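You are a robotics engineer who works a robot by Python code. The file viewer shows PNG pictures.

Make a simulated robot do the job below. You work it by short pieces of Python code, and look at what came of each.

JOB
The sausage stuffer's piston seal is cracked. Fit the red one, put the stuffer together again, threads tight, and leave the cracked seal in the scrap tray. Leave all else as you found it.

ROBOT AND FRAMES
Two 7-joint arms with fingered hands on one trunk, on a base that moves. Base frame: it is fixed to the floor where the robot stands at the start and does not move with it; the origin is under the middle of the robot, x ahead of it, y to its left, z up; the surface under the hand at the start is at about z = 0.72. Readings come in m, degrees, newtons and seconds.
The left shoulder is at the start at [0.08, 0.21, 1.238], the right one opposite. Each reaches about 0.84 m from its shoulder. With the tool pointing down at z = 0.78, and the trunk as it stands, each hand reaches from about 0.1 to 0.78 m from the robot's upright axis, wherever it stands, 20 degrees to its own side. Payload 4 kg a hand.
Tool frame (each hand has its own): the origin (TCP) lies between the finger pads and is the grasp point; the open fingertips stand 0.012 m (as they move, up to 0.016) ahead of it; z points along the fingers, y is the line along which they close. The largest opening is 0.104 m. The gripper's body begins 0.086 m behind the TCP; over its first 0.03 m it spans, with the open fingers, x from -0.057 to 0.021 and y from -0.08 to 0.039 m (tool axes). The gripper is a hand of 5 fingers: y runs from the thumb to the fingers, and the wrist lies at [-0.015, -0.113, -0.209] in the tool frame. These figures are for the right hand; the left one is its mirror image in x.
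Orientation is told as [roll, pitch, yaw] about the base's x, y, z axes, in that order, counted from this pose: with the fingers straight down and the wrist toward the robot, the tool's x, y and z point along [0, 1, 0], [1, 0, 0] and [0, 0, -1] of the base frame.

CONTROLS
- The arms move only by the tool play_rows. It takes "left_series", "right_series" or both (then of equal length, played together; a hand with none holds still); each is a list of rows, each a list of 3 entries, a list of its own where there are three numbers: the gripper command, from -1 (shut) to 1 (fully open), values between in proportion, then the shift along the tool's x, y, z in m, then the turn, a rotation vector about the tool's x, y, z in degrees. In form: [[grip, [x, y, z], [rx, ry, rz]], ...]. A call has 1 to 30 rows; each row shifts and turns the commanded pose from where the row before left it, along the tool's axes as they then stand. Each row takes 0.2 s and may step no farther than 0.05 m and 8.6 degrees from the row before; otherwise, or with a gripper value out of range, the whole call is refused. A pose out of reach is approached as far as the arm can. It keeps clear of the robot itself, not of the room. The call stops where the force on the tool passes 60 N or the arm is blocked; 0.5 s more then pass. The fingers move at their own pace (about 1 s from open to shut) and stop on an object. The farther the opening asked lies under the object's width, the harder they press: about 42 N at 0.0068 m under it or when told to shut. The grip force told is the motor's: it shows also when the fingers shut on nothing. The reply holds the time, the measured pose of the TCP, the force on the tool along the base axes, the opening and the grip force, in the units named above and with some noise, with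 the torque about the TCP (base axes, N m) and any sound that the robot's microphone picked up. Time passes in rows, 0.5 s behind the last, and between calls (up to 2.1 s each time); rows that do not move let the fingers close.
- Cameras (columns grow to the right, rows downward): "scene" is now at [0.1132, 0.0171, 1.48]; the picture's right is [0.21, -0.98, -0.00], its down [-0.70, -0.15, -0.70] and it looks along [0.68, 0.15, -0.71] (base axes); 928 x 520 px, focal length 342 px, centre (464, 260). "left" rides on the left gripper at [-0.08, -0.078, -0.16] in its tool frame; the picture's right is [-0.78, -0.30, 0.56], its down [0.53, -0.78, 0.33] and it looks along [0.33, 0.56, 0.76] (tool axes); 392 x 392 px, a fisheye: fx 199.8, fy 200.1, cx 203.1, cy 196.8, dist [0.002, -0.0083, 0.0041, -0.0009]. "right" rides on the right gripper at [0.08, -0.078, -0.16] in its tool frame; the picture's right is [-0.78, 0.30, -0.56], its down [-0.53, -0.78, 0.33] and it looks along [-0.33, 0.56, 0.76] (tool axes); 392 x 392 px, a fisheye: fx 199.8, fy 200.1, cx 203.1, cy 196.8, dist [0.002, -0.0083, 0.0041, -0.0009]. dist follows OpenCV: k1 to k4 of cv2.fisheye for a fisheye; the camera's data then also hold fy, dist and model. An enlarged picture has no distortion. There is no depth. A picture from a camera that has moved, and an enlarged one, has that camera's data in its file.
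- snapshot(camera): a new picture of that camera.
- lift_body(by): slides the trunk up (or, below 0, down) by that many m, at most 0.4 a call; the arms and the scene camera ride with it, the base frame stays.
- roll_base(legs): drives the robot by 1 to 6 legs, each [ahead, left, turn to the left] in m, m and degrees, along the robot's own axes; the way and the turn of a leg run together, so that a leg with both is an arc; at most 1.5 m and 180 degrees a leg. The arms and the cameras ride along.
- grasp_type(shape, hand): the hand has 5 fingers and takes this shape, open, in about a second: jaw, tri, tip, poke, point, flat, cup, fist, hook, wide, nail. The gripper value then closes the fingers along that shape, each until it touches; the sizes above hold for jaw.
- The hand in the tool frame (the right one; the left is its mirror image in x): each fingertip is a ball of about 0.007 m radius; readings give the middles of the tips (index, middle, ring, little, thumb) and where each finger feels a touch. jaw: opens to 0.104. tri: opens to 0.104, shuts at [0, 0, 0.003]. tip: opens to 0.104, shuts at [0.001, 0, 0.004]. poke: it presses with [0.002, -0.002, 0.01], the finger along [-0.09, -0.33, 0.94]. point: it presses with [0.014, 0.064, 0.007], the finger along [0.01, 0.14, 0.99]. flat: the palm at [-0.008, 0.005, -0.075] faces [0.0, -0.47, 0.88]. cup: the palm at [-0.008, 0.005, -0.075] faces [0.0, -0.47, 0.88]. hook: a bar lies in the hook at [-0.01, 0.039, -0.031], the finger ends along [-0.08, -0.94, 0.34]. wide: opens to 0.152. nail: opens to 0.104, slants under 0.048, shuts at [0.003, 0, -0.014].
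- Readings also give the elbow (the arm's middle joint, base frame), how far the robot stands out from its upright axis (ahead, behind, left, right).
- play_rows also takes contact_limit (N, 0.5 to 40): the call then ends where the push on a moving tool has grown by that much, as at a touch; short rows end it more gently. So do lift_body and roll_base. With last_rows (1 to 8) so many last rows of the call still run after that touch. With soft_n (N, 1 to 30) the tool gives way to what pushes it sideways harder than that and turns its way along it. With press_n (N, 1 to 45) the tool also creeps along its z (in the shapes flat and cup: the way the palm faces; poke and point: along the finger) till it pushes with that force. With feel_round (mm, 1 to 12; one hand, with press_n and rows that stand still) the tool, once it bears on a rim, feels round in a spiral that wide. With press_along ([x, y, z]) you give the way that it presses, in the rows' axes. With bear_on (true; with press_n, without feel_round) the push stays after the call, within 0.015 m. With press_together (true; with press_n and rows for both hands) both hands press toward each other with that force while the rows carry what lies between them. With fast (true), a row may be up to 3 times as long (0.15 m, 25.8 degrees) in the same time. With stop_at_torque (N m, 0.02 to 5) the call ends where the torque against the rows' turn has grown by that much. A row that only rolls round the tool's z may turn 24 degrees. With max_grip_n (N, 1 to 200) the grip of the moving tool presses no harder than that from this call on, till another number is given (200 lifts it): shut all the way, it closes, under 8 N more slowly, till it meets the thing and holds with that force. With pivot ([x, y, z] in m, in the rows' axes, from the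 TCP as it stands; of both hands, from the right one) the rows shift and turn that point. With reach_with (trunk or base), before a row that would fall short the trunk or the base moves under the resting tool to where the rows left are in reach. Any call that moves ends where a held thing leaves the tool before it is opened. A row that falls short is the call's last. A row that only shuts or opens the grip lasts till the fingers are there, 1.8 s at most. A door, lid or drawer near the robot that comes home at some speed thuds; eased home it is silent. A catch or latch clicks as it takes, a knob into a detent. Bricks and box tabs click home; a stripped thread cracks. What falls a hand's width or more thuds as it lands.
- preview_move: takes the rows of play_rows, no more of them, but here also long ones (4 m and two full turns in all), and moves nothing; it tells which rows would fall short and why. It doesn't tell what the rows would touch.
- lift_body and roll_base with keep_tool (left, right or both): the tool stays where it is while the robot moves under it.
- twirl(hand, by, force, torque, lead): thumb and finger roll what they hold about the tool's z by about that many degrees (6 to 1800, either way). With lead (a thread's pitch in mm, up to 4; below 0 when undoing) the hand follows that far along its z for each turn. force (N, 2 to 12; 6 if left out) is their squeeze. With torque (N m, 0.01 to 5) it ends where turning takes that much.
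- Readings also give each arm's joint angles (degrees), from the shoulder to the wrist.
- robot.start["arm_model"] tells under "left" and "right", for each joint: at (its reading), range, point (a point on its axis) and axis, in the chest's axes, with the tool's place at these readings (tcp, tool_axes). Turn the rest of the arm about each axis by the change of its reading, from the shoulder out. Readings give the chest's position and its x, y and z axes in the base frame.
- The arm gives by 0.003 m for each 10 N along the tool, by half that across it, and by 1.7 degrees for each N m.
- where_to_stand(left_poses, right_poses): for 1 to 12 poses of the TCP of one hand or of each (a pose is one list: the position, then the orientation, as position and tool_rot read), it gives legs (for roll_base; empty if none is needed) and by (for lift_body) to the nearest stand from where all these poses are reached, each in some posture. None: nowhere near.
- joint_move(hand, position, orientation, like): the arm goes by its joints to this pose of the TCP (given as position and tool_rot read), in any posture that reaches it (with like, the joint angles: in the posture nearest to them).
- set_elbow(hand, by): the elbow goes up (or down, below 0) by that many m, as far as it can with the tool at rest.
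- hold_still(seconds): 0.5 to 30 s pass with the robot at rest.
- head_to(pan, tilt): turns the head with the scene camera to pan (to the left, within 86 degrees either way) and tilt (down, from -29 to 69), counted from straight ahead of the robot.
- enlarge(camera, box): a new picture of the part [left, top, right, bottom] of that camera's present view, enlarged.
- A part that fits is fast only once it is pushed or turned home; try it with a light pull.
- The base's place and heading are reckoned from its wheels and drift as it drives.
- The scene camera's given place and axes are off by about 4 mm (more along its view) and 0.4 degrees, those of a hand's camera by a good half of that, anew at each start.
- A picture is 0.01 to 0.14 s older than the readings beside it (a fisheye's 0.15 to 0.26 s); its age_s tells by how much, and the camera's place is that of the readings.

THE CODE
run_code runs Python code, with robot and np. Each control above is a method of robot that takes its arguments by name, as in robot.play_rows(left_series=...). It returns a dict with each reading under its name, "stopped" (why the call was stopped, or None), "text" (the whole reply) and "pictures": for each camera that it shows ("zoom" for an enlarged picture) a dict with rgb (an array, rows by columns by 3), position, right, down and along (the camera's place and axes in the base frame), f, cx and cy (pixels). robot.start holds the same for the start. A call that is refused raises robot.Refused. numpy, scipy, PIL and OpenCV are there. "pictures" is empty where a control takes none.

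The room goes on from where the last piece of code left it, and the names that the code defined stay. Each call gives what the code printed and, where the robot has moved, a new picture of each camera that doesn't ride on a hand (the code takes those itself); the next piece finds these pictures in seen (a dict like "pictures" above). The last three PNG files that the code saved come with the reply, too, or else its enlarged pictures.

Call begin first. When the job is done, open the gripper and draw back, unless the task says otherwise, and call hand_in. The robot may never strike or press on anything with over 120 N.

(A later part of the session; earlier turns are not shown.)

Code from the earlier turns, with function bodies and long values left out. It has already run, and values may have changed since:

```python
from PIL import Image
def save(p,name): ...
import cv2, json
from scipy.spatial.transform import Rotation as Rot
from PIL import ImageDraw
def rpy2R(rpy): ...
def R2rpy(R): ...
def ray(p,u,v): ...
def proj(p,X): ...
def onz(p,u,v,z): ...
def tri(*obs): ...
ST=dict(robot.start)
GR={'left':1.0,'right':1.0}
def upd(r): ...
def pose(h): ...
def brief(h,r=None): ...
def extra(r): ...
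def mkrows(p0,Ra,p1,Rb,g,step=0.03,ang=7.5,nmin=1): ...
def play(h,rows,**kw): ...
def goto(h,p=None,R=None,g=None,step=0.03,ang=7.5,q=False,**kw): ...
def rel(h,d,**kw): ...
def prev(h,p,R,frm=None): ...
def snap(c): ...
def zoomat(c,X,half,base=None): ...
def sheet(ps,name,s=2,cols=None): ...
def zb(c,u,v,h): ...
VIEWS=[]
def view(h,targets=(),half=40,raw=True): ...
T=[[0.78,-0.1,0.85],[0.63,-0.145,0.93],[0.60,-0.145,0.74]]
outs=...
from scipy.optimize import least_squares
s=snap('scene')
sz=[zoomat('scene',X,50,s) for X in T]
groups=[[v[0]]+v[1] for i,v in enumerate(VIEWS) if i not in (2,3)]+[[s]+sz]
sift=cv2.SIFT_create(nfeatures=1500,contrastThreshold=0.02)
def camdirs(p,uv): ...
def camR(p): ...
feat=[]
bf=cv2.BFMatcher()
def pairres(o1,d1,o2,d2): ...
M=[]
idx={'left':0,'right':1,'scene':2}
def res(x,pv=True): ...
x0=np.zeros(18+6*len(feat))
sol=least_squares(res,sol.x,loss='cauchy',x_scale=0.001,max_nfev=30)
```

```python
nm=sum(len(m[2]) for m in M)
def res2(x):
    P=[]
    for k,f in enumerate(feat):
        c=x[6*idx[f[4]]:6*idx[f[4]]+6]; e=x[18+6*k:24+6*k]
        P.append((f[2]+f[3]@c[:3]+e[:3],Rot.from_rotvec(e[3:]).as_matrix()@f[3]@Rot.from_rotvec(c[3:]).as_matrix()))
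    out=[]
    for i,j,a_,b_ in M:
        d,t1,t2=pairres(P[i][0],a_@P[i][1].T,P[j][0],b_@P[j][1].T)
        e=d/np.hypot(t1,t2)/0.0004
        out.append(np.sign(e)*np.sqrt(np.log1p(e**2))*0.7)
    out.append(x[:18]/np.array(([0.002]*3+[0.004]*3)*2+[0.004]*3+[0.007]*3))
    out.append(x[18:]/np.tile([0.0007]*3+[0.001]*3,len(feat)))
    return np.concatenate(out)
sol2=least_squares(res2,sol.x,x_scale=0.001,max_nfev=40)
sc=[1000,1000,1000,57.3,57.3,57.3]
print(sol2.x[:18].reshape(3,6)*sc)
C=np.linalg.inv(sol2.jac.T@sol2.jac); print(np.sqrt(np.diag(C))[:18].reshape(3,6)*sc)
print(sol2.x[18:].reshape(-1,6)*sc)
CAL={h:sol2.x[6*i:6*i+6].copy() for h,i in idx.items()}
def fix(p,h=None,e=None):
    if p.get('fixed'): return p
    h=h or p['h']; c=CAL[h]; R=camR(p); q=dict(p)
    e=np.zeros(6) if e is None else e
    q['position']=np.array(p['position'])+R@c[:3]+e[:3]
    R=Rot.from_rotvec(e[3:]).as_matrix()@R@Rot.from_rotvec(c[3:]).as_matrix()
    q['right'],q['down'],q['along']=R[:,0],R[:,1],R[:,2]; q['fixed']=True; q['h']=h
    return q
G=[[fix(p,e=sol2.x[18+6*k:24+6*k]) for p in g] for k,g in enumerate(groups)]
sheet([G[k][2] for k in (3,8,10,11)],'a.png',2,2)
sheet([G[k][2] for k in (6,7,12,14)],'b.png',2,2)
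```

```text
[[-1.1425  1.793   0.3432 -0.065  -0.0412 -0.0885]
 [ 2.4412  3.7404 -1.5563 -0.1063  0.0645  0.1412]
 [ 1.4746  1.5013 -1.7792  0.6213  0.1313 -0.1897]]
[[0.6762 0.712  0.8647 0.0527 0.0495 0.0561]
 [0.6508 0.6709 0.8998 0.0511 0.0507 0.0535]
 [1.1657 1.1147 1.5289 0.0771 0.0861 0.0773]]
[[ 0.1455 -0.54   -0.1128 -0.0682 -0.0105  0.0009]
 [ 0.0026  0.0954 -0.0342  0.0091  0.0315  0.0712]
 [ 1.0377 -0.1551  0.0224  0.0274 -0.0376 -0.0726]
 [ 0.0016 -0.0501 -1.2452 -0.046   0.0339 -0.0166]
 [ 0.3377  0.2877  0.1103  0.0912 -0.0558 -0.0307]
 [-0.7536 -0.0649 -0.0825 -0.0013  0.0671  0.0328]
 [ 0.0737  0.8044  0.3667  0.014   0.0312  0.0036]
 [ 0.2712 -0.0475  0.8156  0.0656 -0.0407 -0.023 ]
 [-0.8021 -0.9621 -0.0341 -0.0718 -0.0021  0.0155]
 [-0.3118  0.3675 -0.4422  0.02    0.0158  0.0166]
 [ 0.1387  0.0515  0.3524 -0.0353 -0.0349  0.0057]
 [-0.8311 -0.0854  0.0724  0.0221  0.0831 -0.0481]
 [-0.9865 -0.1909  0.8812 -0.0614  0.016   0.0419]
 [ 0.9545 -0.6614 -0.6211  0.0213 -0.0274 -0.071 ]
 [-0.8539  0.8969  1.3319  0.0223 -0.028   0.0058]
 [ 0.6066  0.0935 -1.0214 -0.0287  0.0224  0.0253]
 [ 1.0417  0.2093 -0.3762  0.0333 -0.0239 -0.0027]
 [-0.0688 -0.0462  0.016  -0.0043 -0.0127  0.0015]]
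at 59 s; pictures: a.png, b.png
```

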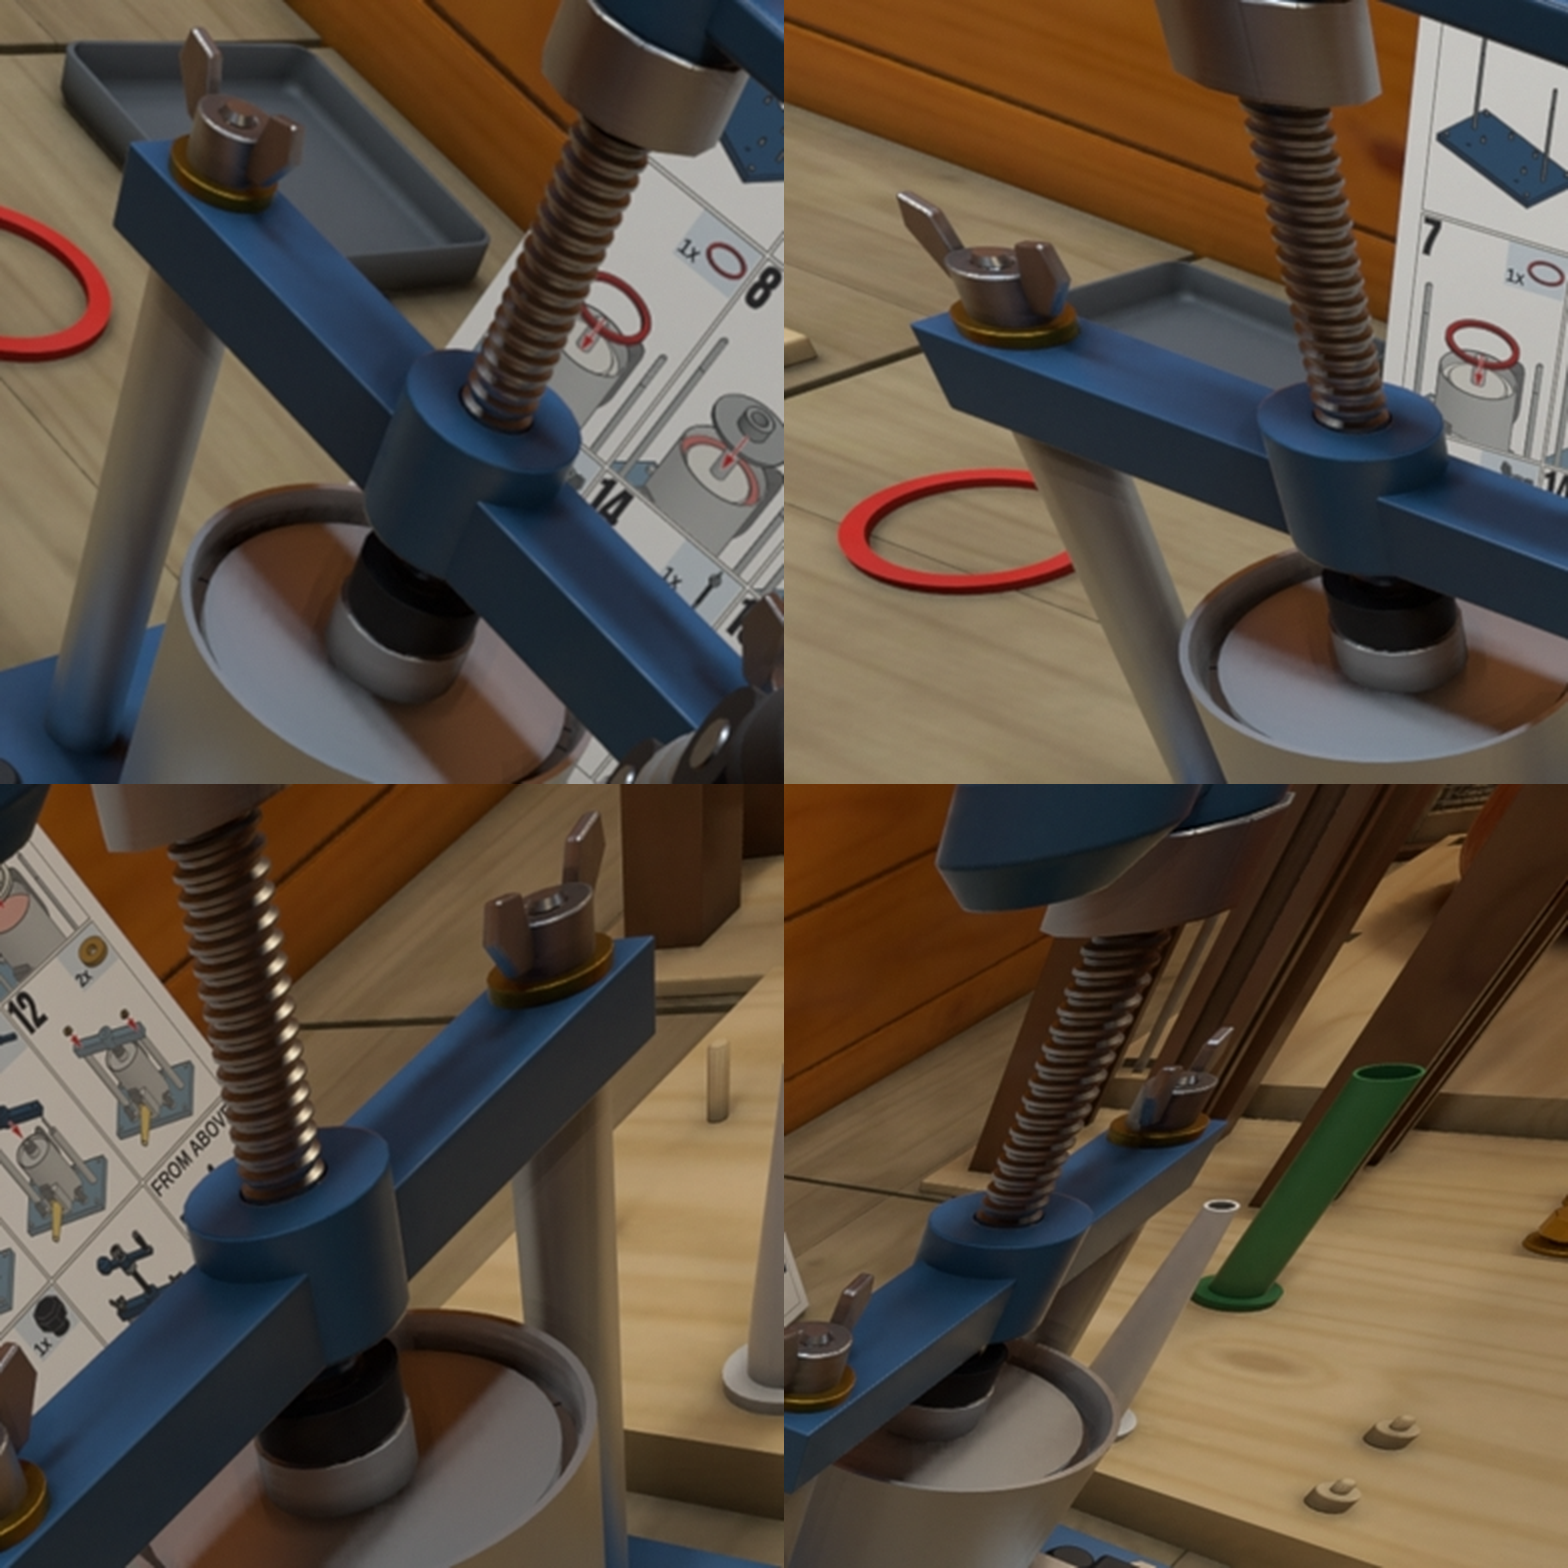

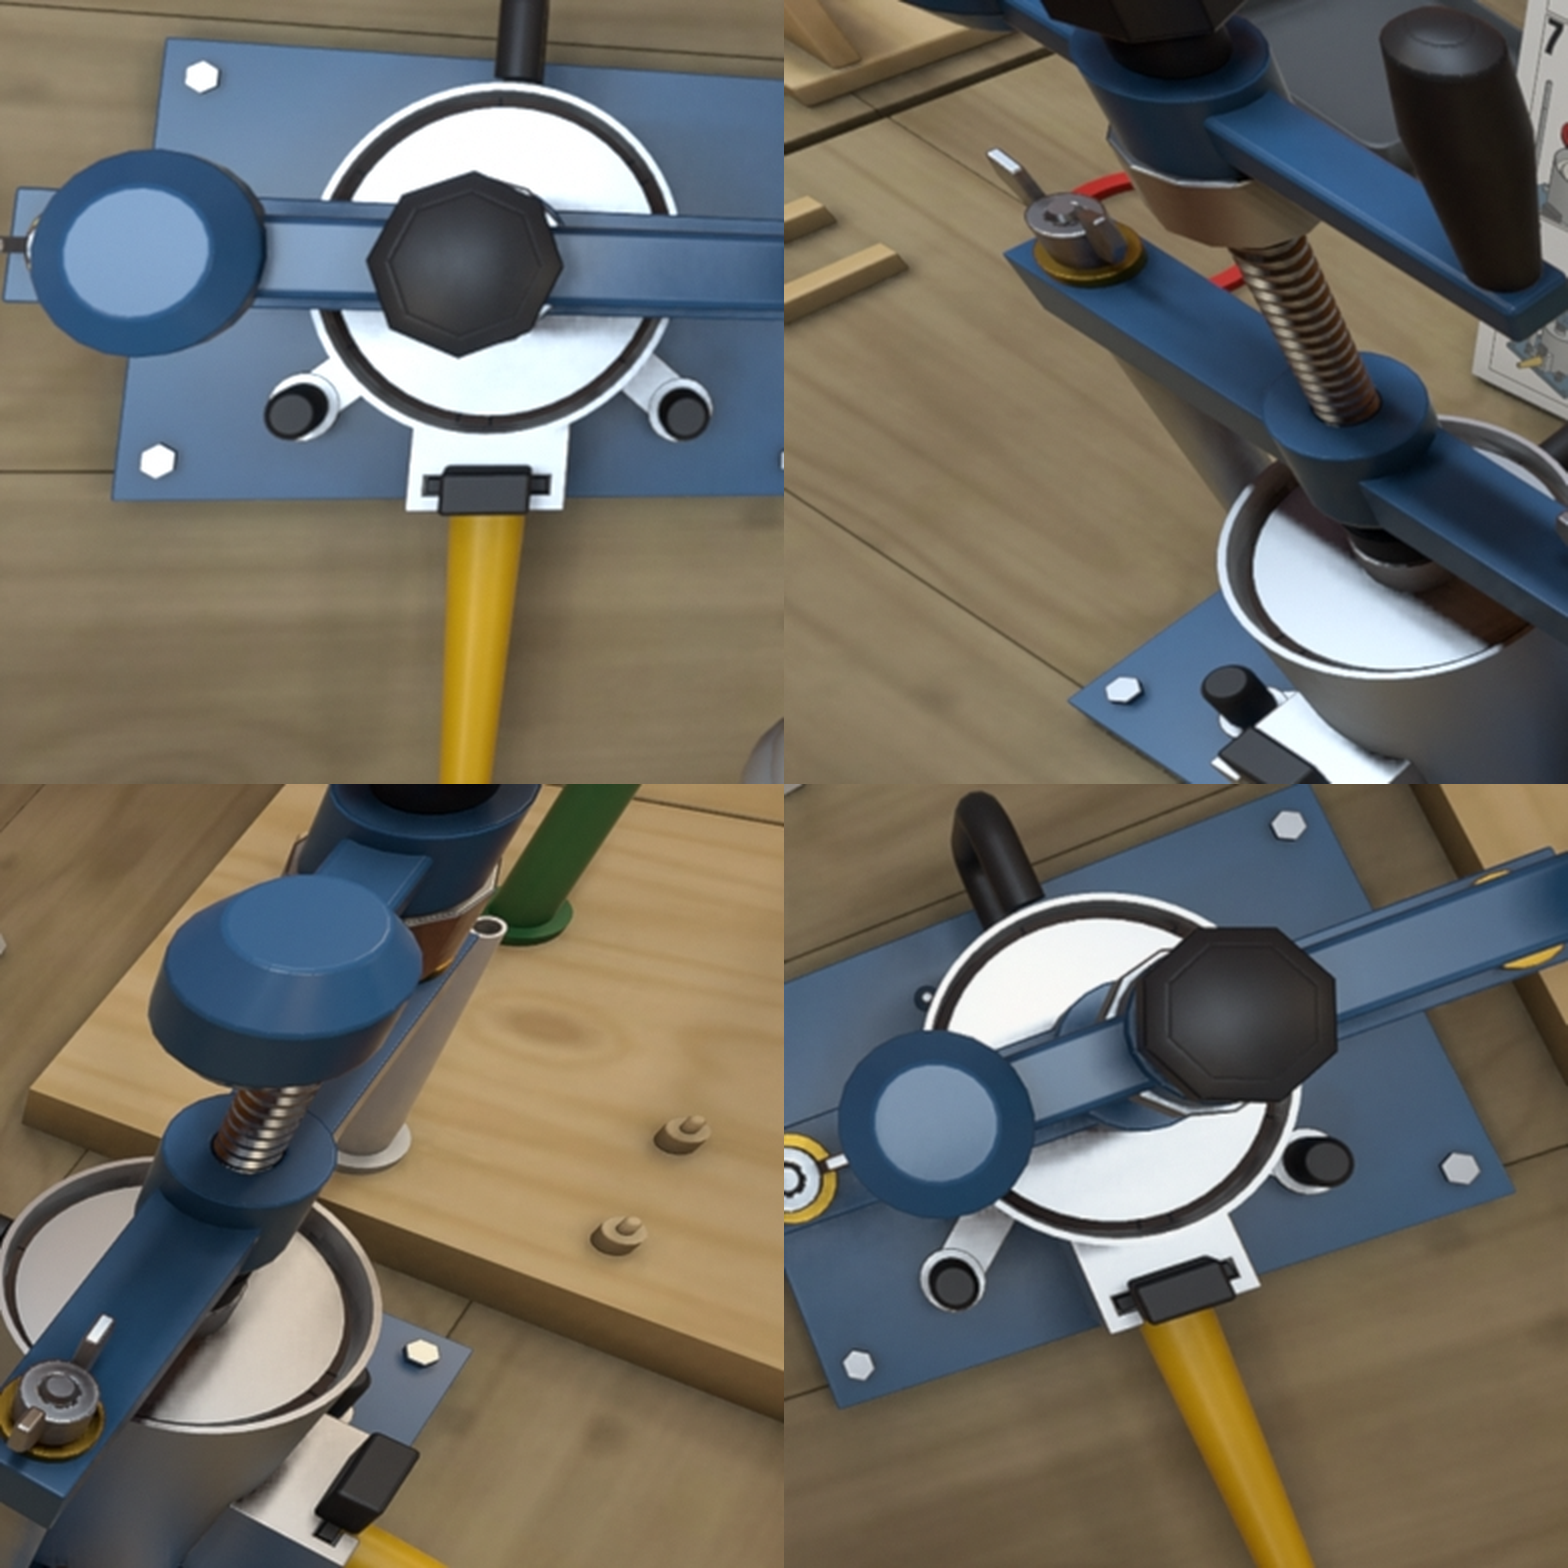

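```python
def T2(*obs):
    X,e=tri(*[(p,u/2,v/2) for p,u,v in obs]); return np.round(X,4),np.round(e*1000,1)
Z=lambda k:G[k][2]
SZ=G[-1][2]; SZ0=G[-1][1]; SZ2=G[-1][3]
print('Lnut',T2((Z(3),238,118),(Z(8),210,262),(Z(11),33,554),(Z(12),58,601),(Z(7),284,213),(SZ,444,492)))
print('Rnut',T2((Z(10),546,119),(Z(11),406,297),(SZ,1436,380)))
print('Lwing out top',T2((Z(3),198,33),(Z(8),118,198),(Z(7),212,155),(Z(12),22,645)))
print('Lwing in top',T2((Z(3),285,122),(Z(8),252,248),(Z(12),99,545),(Z(11),76,495)))
print('bar FL top',T2((Z(3),131,144),(Z(8),128,326),(Z(7),220,255),(SZ,370,614)))
print('bar FL bot',T2((Z(3),114,222),(Z(8),166,406),(SZ,380,674)))
print('bar FR top',T2((Z(10),654,153),(Z(11),443,336),(SZ,1524,482)))
print('bar FR bot',T2((Z(10),654,247),(SZ,1506,546)))
print('boss top',T2((Z(3),495,411),(Z(8),567,416),(Z(10),286,398),(Z(12),248,370),(Z(7),565,405)))
print('knob top',T2((Z(6),465,263),(Z(14),453,229),(SZ0,1222,305)))
print('cw top',T2((Z(6),137,252),(Z(14),152,341),(Z(12),306,145),(SZ0,872,396)))
print('handle top',T2((Z(7),656,25),(SZ0,1704,160)))
print('bolt FL',T2((Z(6),157,461),(Z(14),75,581),(Z(7),339,690),(SZ2,494,718)))
print('bolt FR',T2((Z(14),676,384),(Z(12),421,567),(SZ2,1490,588)))
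print('bolt BL',T2((Z(6),202,76),(SZ2,438,192)))
print('bolt BR',T2((Z(14),505,41),(SZ2,1338,86)))
print('plate FL',T2((Z(6),113,499),(Z(14),55,624),(Z(7),286,702),(SZ2,440,794)))
```

```text
Lnut (array([ 0.636 , -0.0584,  0.9383]), array([0.1, 0.2, 1. , 0.5, 0.5, 0.6]))
Rnut (array([ 0.6641, -0.2453,  0.9392]), array([0.7, 1.6, 1.3]))
Lwing out top (array([ 0.633 , -0.0396,  0.9465]), array([0.5, 0.6, 0.3, 0.1]))
Lwing in top (array([ 0.6381, -0.0733,  0.9467]), array([0.4, 0.8, 0.6, 1. ]))
bar FL top (array([ 0.6198, -0.0441,  0.9218]), array([0.4, 0.2, 0.1, 0.2]))
bar FL bot (array([ 0.6195, -0.0446,  0.902 ]), array([0.4, 0.4, 0. ]))
bar FR top (array([ 0.6546, -0.2642,  0.9222]), array([0.2, 0.2, 0. ]))
bar FR bot (array([ 0.6548, -0.2645,  0.9012]), array([0.1, 0.1]))
boss top (array([ 0.6504, -0.1519,  0.9318]), array([0.5, 0.5, 0.4, 1.6, 0.6]))
knob top (array([ 0.6504, -0.1521,  1.059 ]), array([0.1, 0.2, 0.2]))
cw top (array([ 0.6414, -0.0964,  1.0455]), array([0.4, 0.6, 0.3, 0.8]))
handle top (array([ 0.6638, -0.2283,  1.0803]), array([0.5, 0.5]))
bolt FL (array([ 0.5599, -0.0541,  0.7399]), array([0.2, 0.2, 0.4, 0.4]))
bolt FR (array([ 0.5948, -0.2733,  0.7399]), array([0.1, 0.2, 0.2]))
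bolt BL (array([ 0.6937, -0.0327,  0.7396]), array([0.3, 0.3]))
bolt BR (array([ 0.7275, -0.2515,  0.7413]), array([0.4, 0.4]))
plate FL (array([ 0.5446, -0.0429,  0.7348]), array([0.1, 0.3, 0.4, 0.4]))
at 59 s; pictures: none, as the robot has not moved
```

```python
YAW=9.0
C0=np.array([0.6502,-0.1520,0]); ex=np.array([np.cos(np.radians(YAW)),np.sin(np.radians(YAW)),0]); ey=np.array([-ex[1],ex[0],0]); ez=np.array([0,0,1.])
def SP(x,y,z): return C0+x*ex+y*ey+z*ez
def circ(c,r,n=72,ax=None):
    t=np.linspace(0,2*np.pi,n+1)
    if ax is None: a_,b_=np.array([1,0,0.]),np.array([0,1,0.])
    else:
        ax=np.array(ax)/np.linalg.norm(ax); a_=np.cross(ax,[0.3,0.9,0.1]); a_/=np.linalg.norm(a_); b_=np.cross(ax,a_)
    return np.array(c)+r*(np.outer(np.cos(t),a_)+np.outer(np.sin(t),b_))
def draw(p,curves,s=2,col=(0,255,0)):
    im=Image.fromarray(p['rgb']).resize((int(p['rgb'].shape[1]*s),int(p['rgb'].shape[0]*s)),Image.LANCZOS); d=ImageDraw.Draw(im)
    for c in curves:
        c=np.array(c)
        if c.ndim==1:
            u,v=proj(p,c)*s; d.line([(u-6,v),(u+6,v)],fill=(255,0,255)); d.line([(u,v-6),(u,v+6)],fill=(255,0,255))
        else:
            uv=proj(p,c)*s
            for q in uv: d.ellipse([q[0]-0.7,q[1]-0.7,q[0]+0.7,q[1]+0.7],fill=col)
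    return dict(rgb=np.array(im))
def rect(p,o,a_,b_,w,h,res=0.0002,grid=0.005):
    # picture resampled on the plane through o; a_ = right, b_ = up
    xs=np.arange(-w/2,w/2,res); ys=np.arange(h/2,-h/2,-res)
    X=np.array(o)+xs[None,:,None]*np.array(a_)+ys[:,None,None]*np.array(b_)
    uv=proj(p,X.reshape(-1,3)).reshape(len(ys),len(xs),2).astype(np.float32)-0.5
    im=cv2.remap(p['rgb'],uv[...,0],uv[...,1],cv2.INTER_CUBIC)
    im=Image.fromarray(im); d=ImageDraw.Draw(im)
    if grid:
        for gx in np.arange(-np.floor(w/2/grid),np.floor(w/2/grid)+1)*grid:
            for gy in np.arange(-np.floor(h/2/grid),np.floor(h/2/grid)+1)*grid:
                u=(gx+w/2)/res; v=(h/2-gy)/res; k=4 if (abs(gx)<1e-9 or abs(gy)<1e-9) else 1
                d.line([(u-k,v),(u+k,v)],fill=(0,255,0)); d.line([(u,v-k),(u,v+k)],fill=(0,255,0))
    return dict(rgb=np.array(im))
def side(p,o,w,h,**kw):
    d=np.array(o)-np.array(p['position']); d[2]=0; d/=np.linalg.norm(d)
    return rect(p,o,np.cross(d,ez),ez,w,h,**kw)
def top(p,o,w,h,**kw): return rect(p,o,[0,-1,0],[1,0,0],w,h,**kw)
sheet([side(Z(8),SP(0,0,0.88),0.12,0.12,res=0.00016),side(Z(10),SP(0,0,0.88),0.12,0.12,res=0.00016),top(Z(6),SP(0,0,0.865),0.12,0.12,res=0.00016),side(Z(8),SP(0,0.095,0.935),0.06,0.06,res=0.00008)],'a.png',1,2)
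for k in (8,10,6): print(Z(k)['position'])
```

```text
[ 0.4712 -0.3777  1.0819]
[0.4258 0.039  1.0782]
[ 0.6551 -0.1666  1.3602]
at 59 s; pictures: a.png
```

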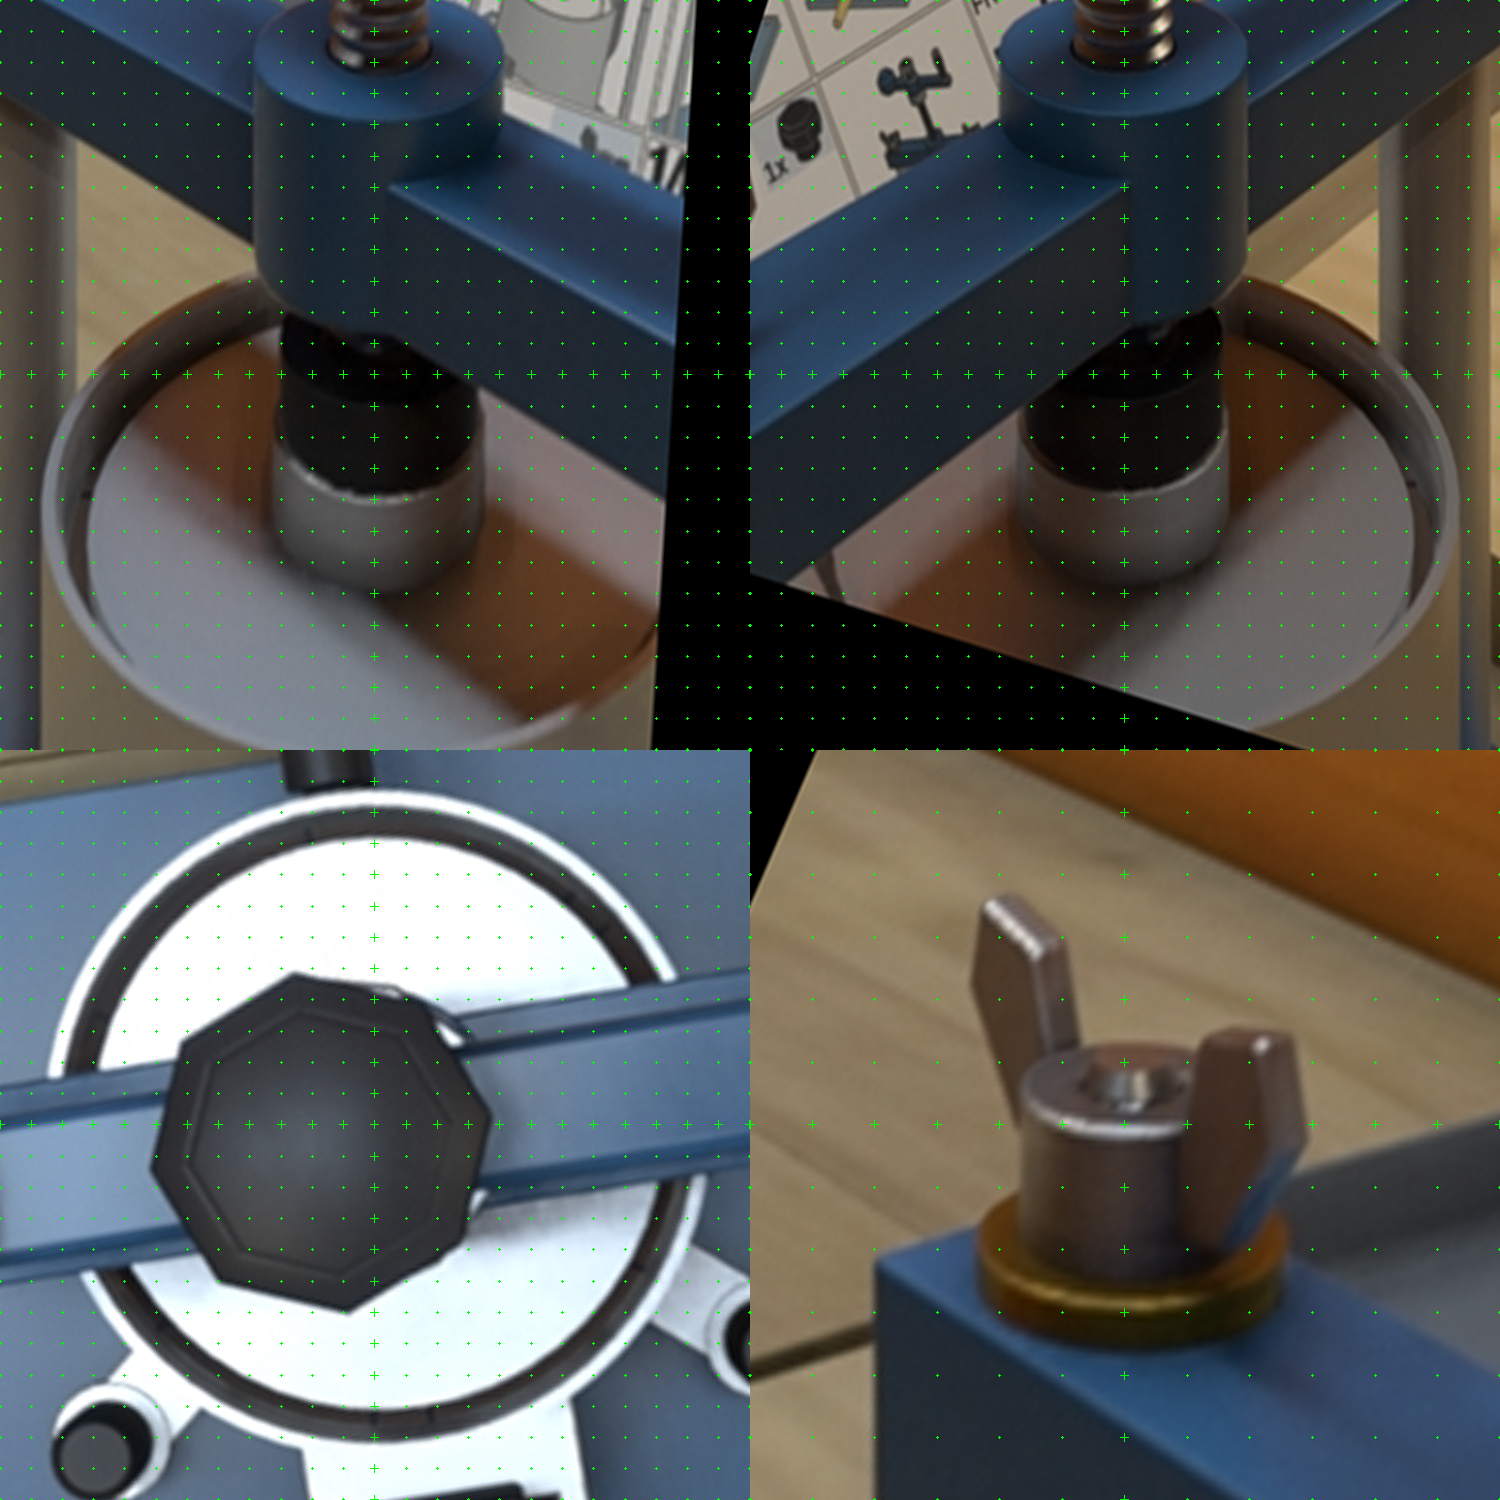

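```python
def shape(h,s):
    r=upd(robot.grasp_type(shape=s,hand=h)); GR[h]=1.0; return r
def grip(h,g,n=1,q=False,**kw):
    r=play(h,[[float(g),[0,0,0],[0,0,0]]]*n,**kw)
    if not q: brief(h,r); extra(r)
    return r
def gap2g(w): return 2*w/0.104-1
goto('right',[0.58,-0.36,1.0],[0,0,60],q=True)
ims=[]
for sname in ['tri','tip','nail']:
    shape('right',sname)
    for w in [0.104,0.05,0.03,0.017]:
        r=grip('right',gap2g(w),q=True)
        print(sname,w,r['right_finger_gap'],r['right_fingertips'])
        if w==0.03:
            ims.append(zoomat('scene',pose('right')[0]+[0,0,0.05],70)); 
sheet(ims,'a.png',0.8,1)
```

```text
tri 0.104 0.102 [[0.0093, 0.058, 0.0027], [-0.009, 0.0589, 0.0039], [-0.0251, -0.0071, -0.0543], [-0.0365, -0.0082, -0.0614], [-0.0002, -0.0608, 0.0019]]
tri 0.05 0.0505 [[0.009, 0.032, 0.004], [-0.009, 0.0313, 0.0028], [-0.0251, -0.0077, -0.0552], [-0.0371, -0.0088, -0.0623], [-0.0002, -0.0329, 0.003]]
tri 0.03 0.0269 [[0.0075, 0.022, 0.0039], [-0.0092, 0.022, 0.0032], [-0.0251, -0.0077, -0.0552], [-0.0363, -0.0081, -0.0606], [-0.0003, -0.0224, 0.0026]]
tri 0.017 0.0158 [[0.008, 0.0095, 0.0028], [-0.0085, 0.0108, 0.0017], [-0.0251, -0.0063, -0.0571], [-0.0362, -0.0079, -0.0626], [0.0009, -0.0057, 0.0001]]
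tip 0.104 0.0951 [[-0.0004, 0.0535, 0.0039], [-0.0089, -0.0046, -0.047], [-0.0255, -0.0073, -0.0563], [-0.0371, -0.0084, -0.0627], [-0.0002, -0.0591, 0.0028]]
tip 0.05 0.05 [[0.0001, 0.0324, 0.004], [-0.0089, -0.0046, -0.047], [-0.0249, -0.0074, -0.0553], [-0.0359, -0.007, -0.0616], [-0.0001, -0.0329, 0.0033]]
tip 0.03 0.0299 [[0.0003, 0.0214, 0.003], [-0.0089, -0.0046, -0.047], [-0.0249, -0.0074, -0.0553], [-0.0359, -0.007, -0.0616], [-0.0005, -0.0217, 0.003]]
tip 0.017 0.0136 [[0.0016, 0.014, 0.0038], [-0.0089, -0.0046, -0.047], [-0.0251, -0.0067, -0.0561], [-0.0359, -0.007, -0.0616], [0.0007, -0.0132, 0.0034]]
nail 0.104 0.1026 [[0.0007, 0.0575, 0.002], [-0.0089, -0.0046, -0.047], [-0.025, -0.0069, -0.0554], [-0.0359, -0.007, -0.0616], [-0.0001, -0.0602, 0.0017]]
nail 0.05 0.0517 [[0.0014, 0.0328, -0.0125], [-0.0089, -0.0046, -0.047], [-0.025, -0.0069, -0.0554], [-0.0359, -0.007, -0.0616], [0.0011, -0.0332, -0.0116]]
nail 0.03 0.0282 [[0.0033, 0.0185, -0.0144], [-0.0091, -0.0037, -0.0472], [-0.0244, -0.0071, -0.0552], [-0.0359, -0.007, -0.0616], [0.002, -0.0192, -0.0161]]
nail 0.017 0.0165 [[0.0021, 0.0156, -0.0142], [-0.009, -0.0043, -0.0474], [-0.0246, -0.0069, -0.0554], [-0.0359, -0.007, -0.0616], [0.0018, -0.0151, -0.0161]]
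at 79 s; pictures: scene, a.png
```

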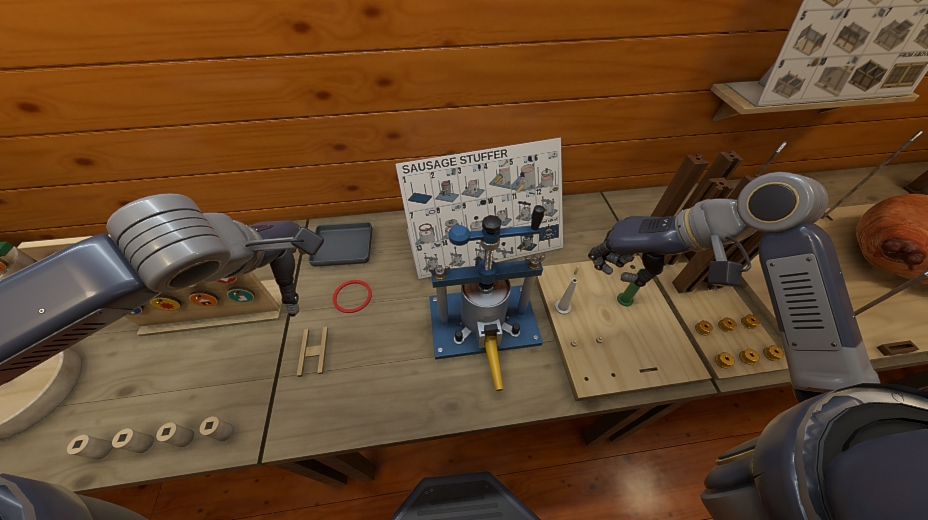

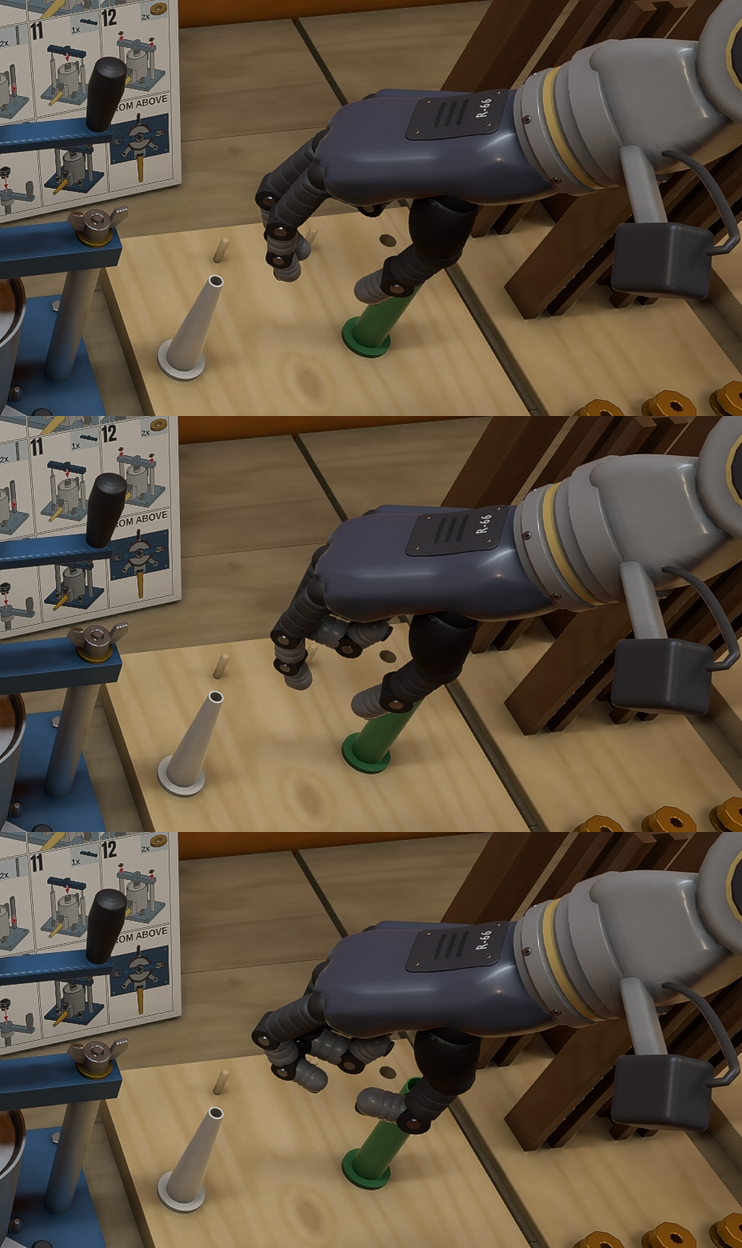

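```python
shape('right','tri'); grip('right',gap2g(0.055),q=True)
goto('right',[0.62,-0.36,1.12],[0,0,20],q=True)
H0=np.array([0.6630,-0.2287,1.080])
goto('right',H0+[0,0,0.03],[0,0,-10]); goto('right',H0+[0,0,0.03],[0,0,-10])
print(ST['right_joint angles'],ST['right_elbow'])
def look(h,X,half=33):
    b=fix(snap(h),h)
    return fix(zoomat(h,X,half,b),h)
z=look('right',SP(0,-0.04,1.05),50)
cur=[circ(H0-[0,0,0.003],0.011),circ([*H0[:2],1.03],0.008),circ(SP(0,0,1.057),0.021),circ(SP(0,0,1.01),0.02)]
tp,tR=pose('right')
cur+=[tp+tR@np.array(t) for t in ST['right_fingertips']]
sheet([draw(z,cur)],'a.png',1)
save(draw(look('scene',SP(0,-0.04,1.05),50),cur,1),'b.png')
print(prev('right',SP(0.0775,0,1.065),[0,0,80])['text'])
```

```text
right t 84.7 p [0.6631, -0.2287, 1.1093] rot [0.1, -0.3, -10.2] F [-0.6, -0.5, 0.4] M [0.0, 0.0, -0.03] gap 0.0549 gf 0.1 stop: None
   > right joints allow a turn about the tool's z of: [80.0, -170.0]
right t 85.2 p [0.6623, -0.2291, 1.112] rot [-0.1, 0.4, -9.6] F [-0.4, -0.3, 1.1] M [-0.03, -0.02, 0.0] gap 0.0549 gf 0.0 stop: None
   > right joints allow a turn about the tool's z of: [80.0, -170.0]
[38.9, 84.0, -66.5, 104.4, 52.5, -103.5, 67.3] [0.4718, -0.49, 1.1982]
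every row is in reach
right fingertips at the last pose, as now bent (base frame): [[0.725, -0.106, 1.061], [0.743, -0.108, 1.061], [0.751, -0.152, 1.12], [0.763, -0.155, 1.126], [0.722, -0.176, 1.062]]
at 85 s; pictures: scene, a.png, b.png
```

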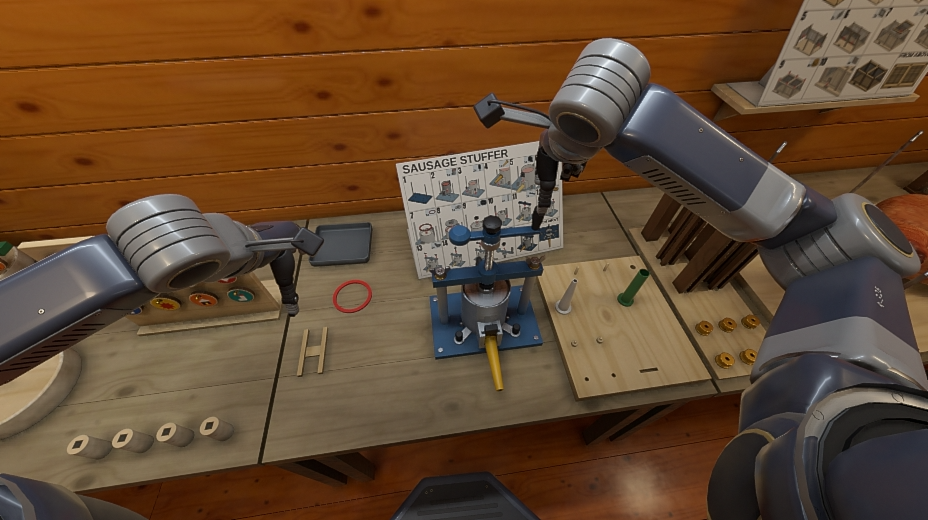

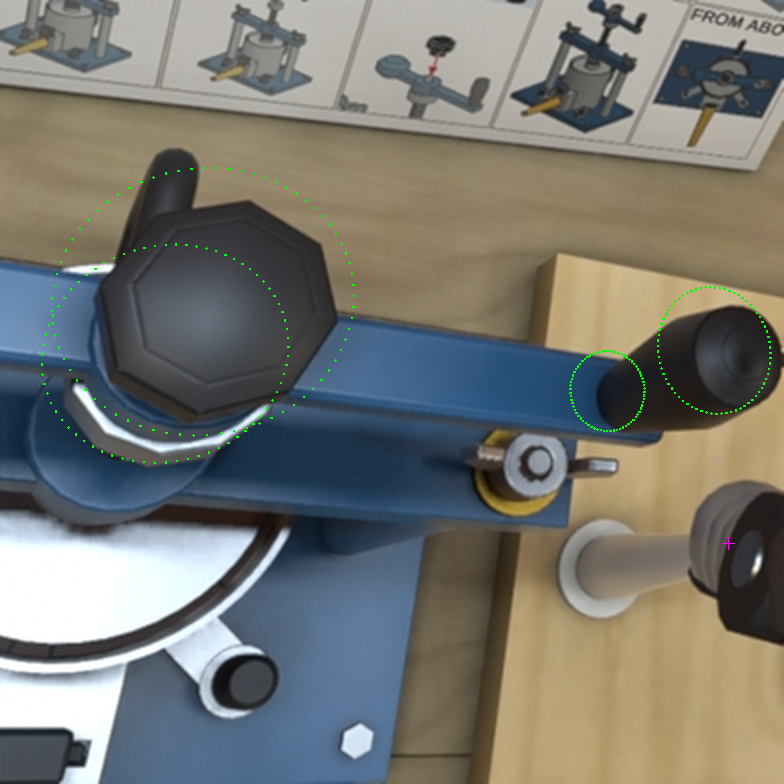

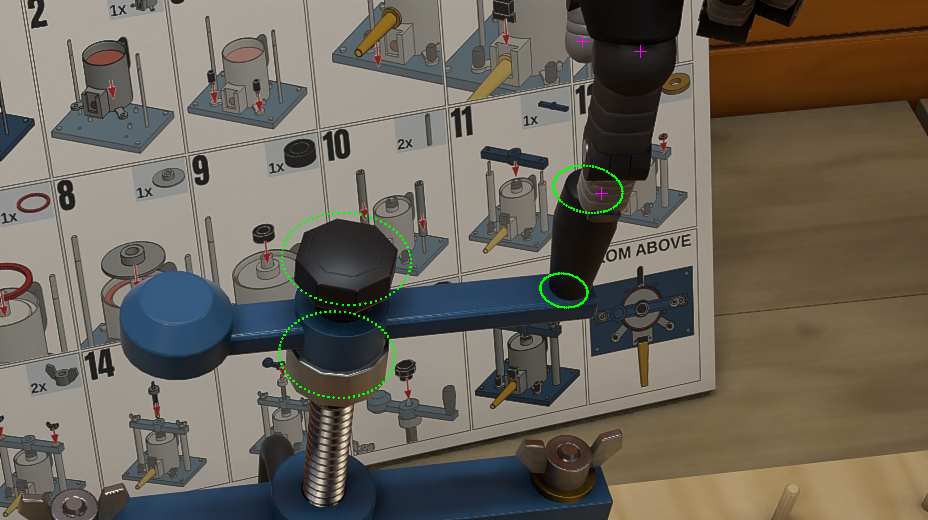

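```python
sc_=look('scene',SP(0,-0.04,1.05),50)
print(tri((z,743/2,352/2),(SZ0,854,85),(Z(7),656/2,25/2)))
print(tri((z,634/2,398/2),(SZ0,836,186),(Z(7),722/2,270/2)))
print(SP(0,-0.08,0))
print('Rnut',tri((z,537/2,462/2),(Z(10),546/2,119/2),(Z(11),406/2,297/2),(SZ,1436/2,380/2)),SP(0,-0.095,0),SP(0,0.095,0))
def settle(t=0.5): return upd(robot.hold_still(seconds=t))
def go(h,p=None,R=None,g=None,q=False,tol=0.0004,n=3,**kw):
    p0,Ra=pose(h)
    p=p0 if p is None else np.array(p,float)
    R=Ra if R is None else (rpy2R(R) if np.shape(R)==(3,) else np.array(R))
    r=goto(h,p,R,g,q=True,**kw)
    if r['stopped']: return r
    if 'out of reach' in r['text']: brief(h,r); extra(r); return r
    for i in range(n):
        settle()
        p0,Ra=pose(h)
        if np.linalg.norm(p0-p)<tol and Rot.from_matrix(Ra.T@R).magnitude()<np.radians(0.25): break
        if i<n-1:
            r=goto(h,p,R,g,q=True,**kw)
            if r['stopped']: return r
    if not q: brief(h)
    return r
```

```text
(array([ 0.6623, -0.2301,  1.0813]), array([0.0016, 0.0022, 0.0011]))
(array([ 0.6621, -0.2318,  1.0339]), array([0.0011, 0.0012, 0.0004]))
[ 0.6627 -0.231   0.    ]
Rnut (array([ 0.6644, -0.2464,  0.9389]), array([0.0016, 0.0012, 0.0014, 0.0015])) [ 0.6651 -0.2458  0.    ] [ 0.6353 -0.0582  0.    ]
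at 85 s; pictures: 204_zoom.png
```

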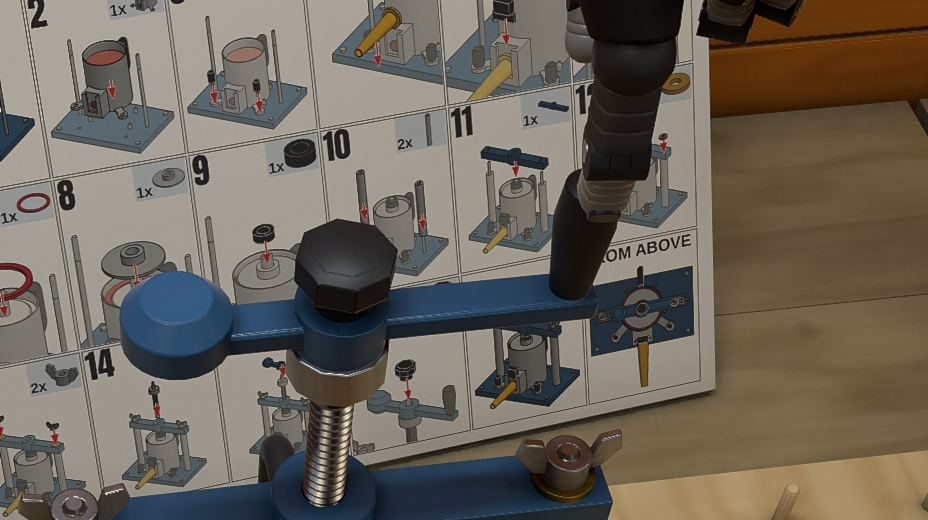

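```python
Hh=onz(z,743/2,352/2,1.081); Kk=onz(z,219/2,302/2,1.059); print(Hh,Kk,np.linalg.norm((Hh-Kk)[:2]), onz(z,537/2,462/2,0.9385))
go('right',[Hh[0],Hh[1],1.10],[0,0,-10])
go('right',[Hh[0],Hh[1],1.068],[0,0,-10],contact_limit=5,step=0.01)
r=grip('right',-1,n=3,max_grip_n=12); print(r['right_fingertips'])
r=grip('right',-1,n=5)
sheet([look('right',pose('right')[0],50)],'a.png',2)
```

```text
[ 0.6629 -0.232   1.081 ] [ 0.6493 -0.153   1.059 ] 0.08013474952862276 [ 0.6639 -0.2482  0.9385]
right t 88.8 p [0.6613, -0.2309, 1.1002] rot [0.1, 0.2, -10.1] F [-0.1, 0.7, -0.1] M [-0.02, 0.0, 0.03] gap 0.0549 gf 0.0 stop: None
right t 93.3 p [0.6641, -0.2324, 1.0671] rot [-0.4, -0.2, -9.5] F [-0.2, 0.2, -0.4] M [-0.01, 0.01, 0.03] gap 0.0549 gf 0.0 stop: None
right t 95.8 p [0.664, -0.2325, 1.0671] rot [-0.4, -0.2, -9.5] F [0.2, 1.1, 0.3] M [0.0, -0.01, 0.01] gap 0.011 gf 8.7 stop: None
   > left_mean force: [0.02, 0.09, 0.04]
   > right_mean force: [0.04, 0.0, 0.17]
   > right_touch: [[0.0074, 0.0086, 0.004], [-0.0046, 0.0044, 0.0039], -, -, [0.0009, -0.0122, 0.0022]]
   > right joints allow a turn about the tool's z of: [130.0, -210.0]
[[0.0086, 0.0113, 0.006], [-0.0085, 0.0091, 0.0029], [-0.0245, -0.0067, -0.0592], [-0.0358, -0.0073, -0.0648], [-0.0003, -0.0173, 0.0034]]
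right t 97.1 p [0.664, -0.2324, 1.0671] rot [-0.4, -0.2, -9.5] F [-0.6, -0.4, -0.3] M [0.02, -0.02, -0.01] gap 0.011 gf 8.1 stop: None
   > left_mean force: [-0.07, -0.05, 0.28]
   > right_mean force: [-0.28, -0.05, -0.14]
   > right_touch: [[0.0072, 0.0089, 0.0045], [-0.0053, 0.0051, 0.0041], -, -, [0.0013, -0.0128, 0.0031]]
   > right joints allow a turn about the tool's z of: [130.0, -210.0]
at 97 s; pictures: scene, a.png
```

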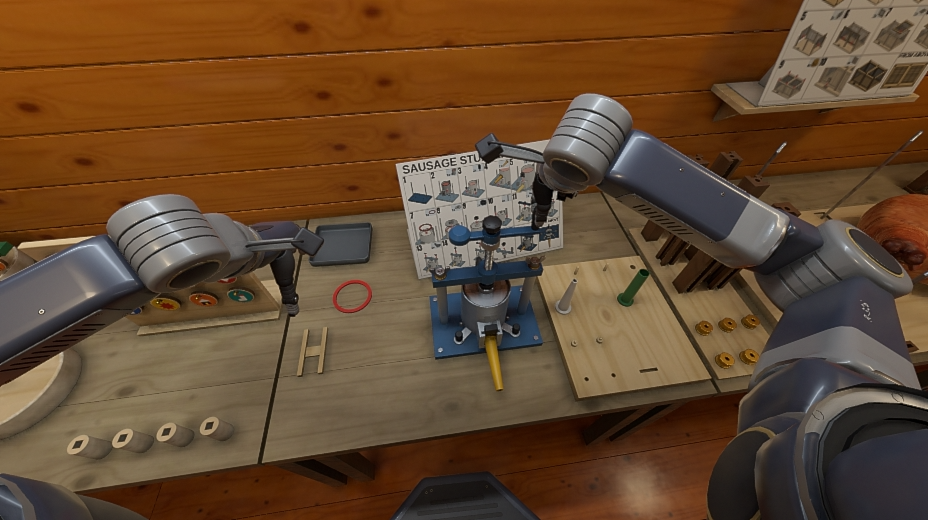

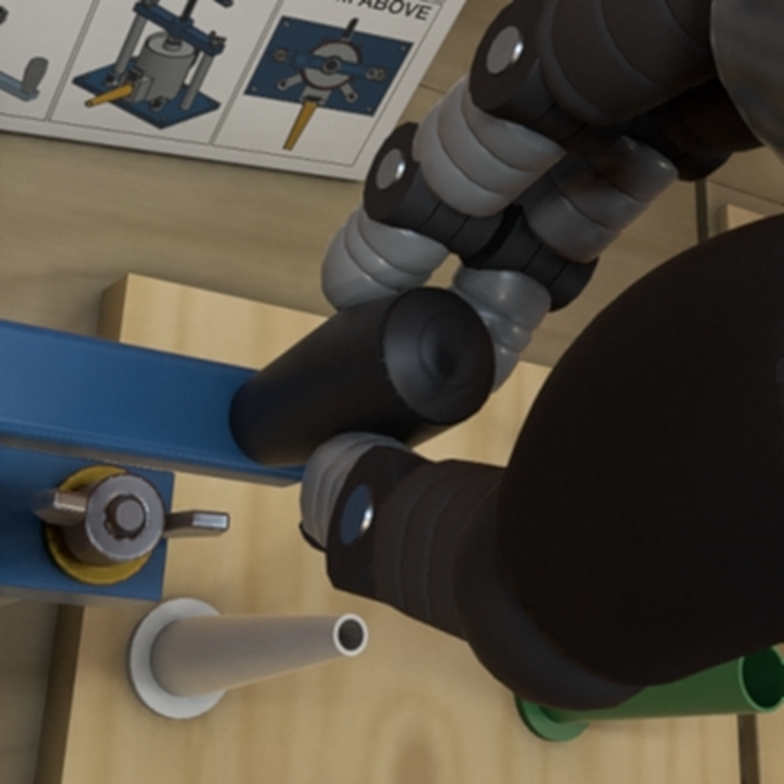

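```python
def mf(h,n=4):
    r=play(h,[[GR[h],[0,0,0],[0,0,0]]]*n)
    return np.array(r[h+'_mean force'])
def arc(h,cen,deg,n,dz=0,**kw):
    # turn by deg (ccw from above) about the vertical through cen
    p,R=pose(h); piv=R.T@(np.array([cen[0],cen[1],p[2]])-p)
    rv=R.T@np.array([0,0,deg/n]); sh=R.T@np.array([0,0,dz/n])
    return play(h,[[GR[h],sh.tolist(),rv.tolist()]]*n,pivot=piv.tolist(),**kw)
grip('right',-1,n=2,max_grip_n=25,q=True)
for i in range(4):
    r=arc('right',Kk,2.5,2,contact_limit=15); f=mf('right'); brief('right',r); print(f); extra(r)
    if r['stopped']: break
save(look('scene',SP(0,0,1.0),50),'a.png')
```

```text
right t 98.8 p [0.6664, -0.2337, 1.0665] rot [-0.4, 0.0, -7.3] F [-1.2, -2.0, -0.4] M [-0.03, 0.01, -0.08] gap 0.008 gf 25.5 stop: None
[-1.38 -1.29  0.1 ]
   > right_touch: [[0.0105, 0.0082, 0.0039], [-0.0046, 0.0039, 0.0042], -, -, [0.0012, -0.0099, 0.0032]]
   > right joints allow a turn about the tool's z of: [130.0, -200.0]
right t 101.1 p [0.6702, -0.2325, 1.067] rot [-0.5, 0.2, -4.8] F [-0.9, -3.5, 0.1] M [-0.01, -0.01, -0.03] gap 0.0069 gf 24.8 stop: None
[-1.23 -2.68 -0.18]
   > right_touch: [[0.0087, 0.0113, 0.0045], [-0.005, 0.0031, 0.0017], -, -, [0.0022, -0.0093, 0.0029]]
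   > right joints allow a turn about the tool's z of: [140.0, -200.0]
right t 102.9 p [0.6739, -0.2306, 1.0666] rot [0.0, 0.1, -2.4] F [-0.2, -1.3, 0.8] M [-0.02, -0.03, -0.14] gap 0.0064 gf 24.7 stop: None
[ 0.49 -1.15 -0.16]
   > right_touch: [[0.0097, 0.011, 0.0042], [-0.0047, 0.0041, 0.0032], -, -, [0.0013, -0.0089, 0.0032]]
   > right joints allow a turn about the tool's z of: [140.0, -190.0]
right t 105.3 p [0.6765, -0.2309, 1.067] rot [-0.2, 0.1, 0.1] F [1.0, -1.4, -1.4] M [-0.06, -0.02, -0.08] gap 0.0056 gf 24.9 stop: None
[ 0.14 -1.19 -2.28]
   > right_touch: [[0.009, 0.0101, 0.0049], [-0.0042, 0.0037, 0.0022], -, -, [0.0011, -0.008, 0.0026]]
   > right joints allow a turn about the tool's z of: [140.0, -180.0]
at 106 s; pictures: scene, a.png
```

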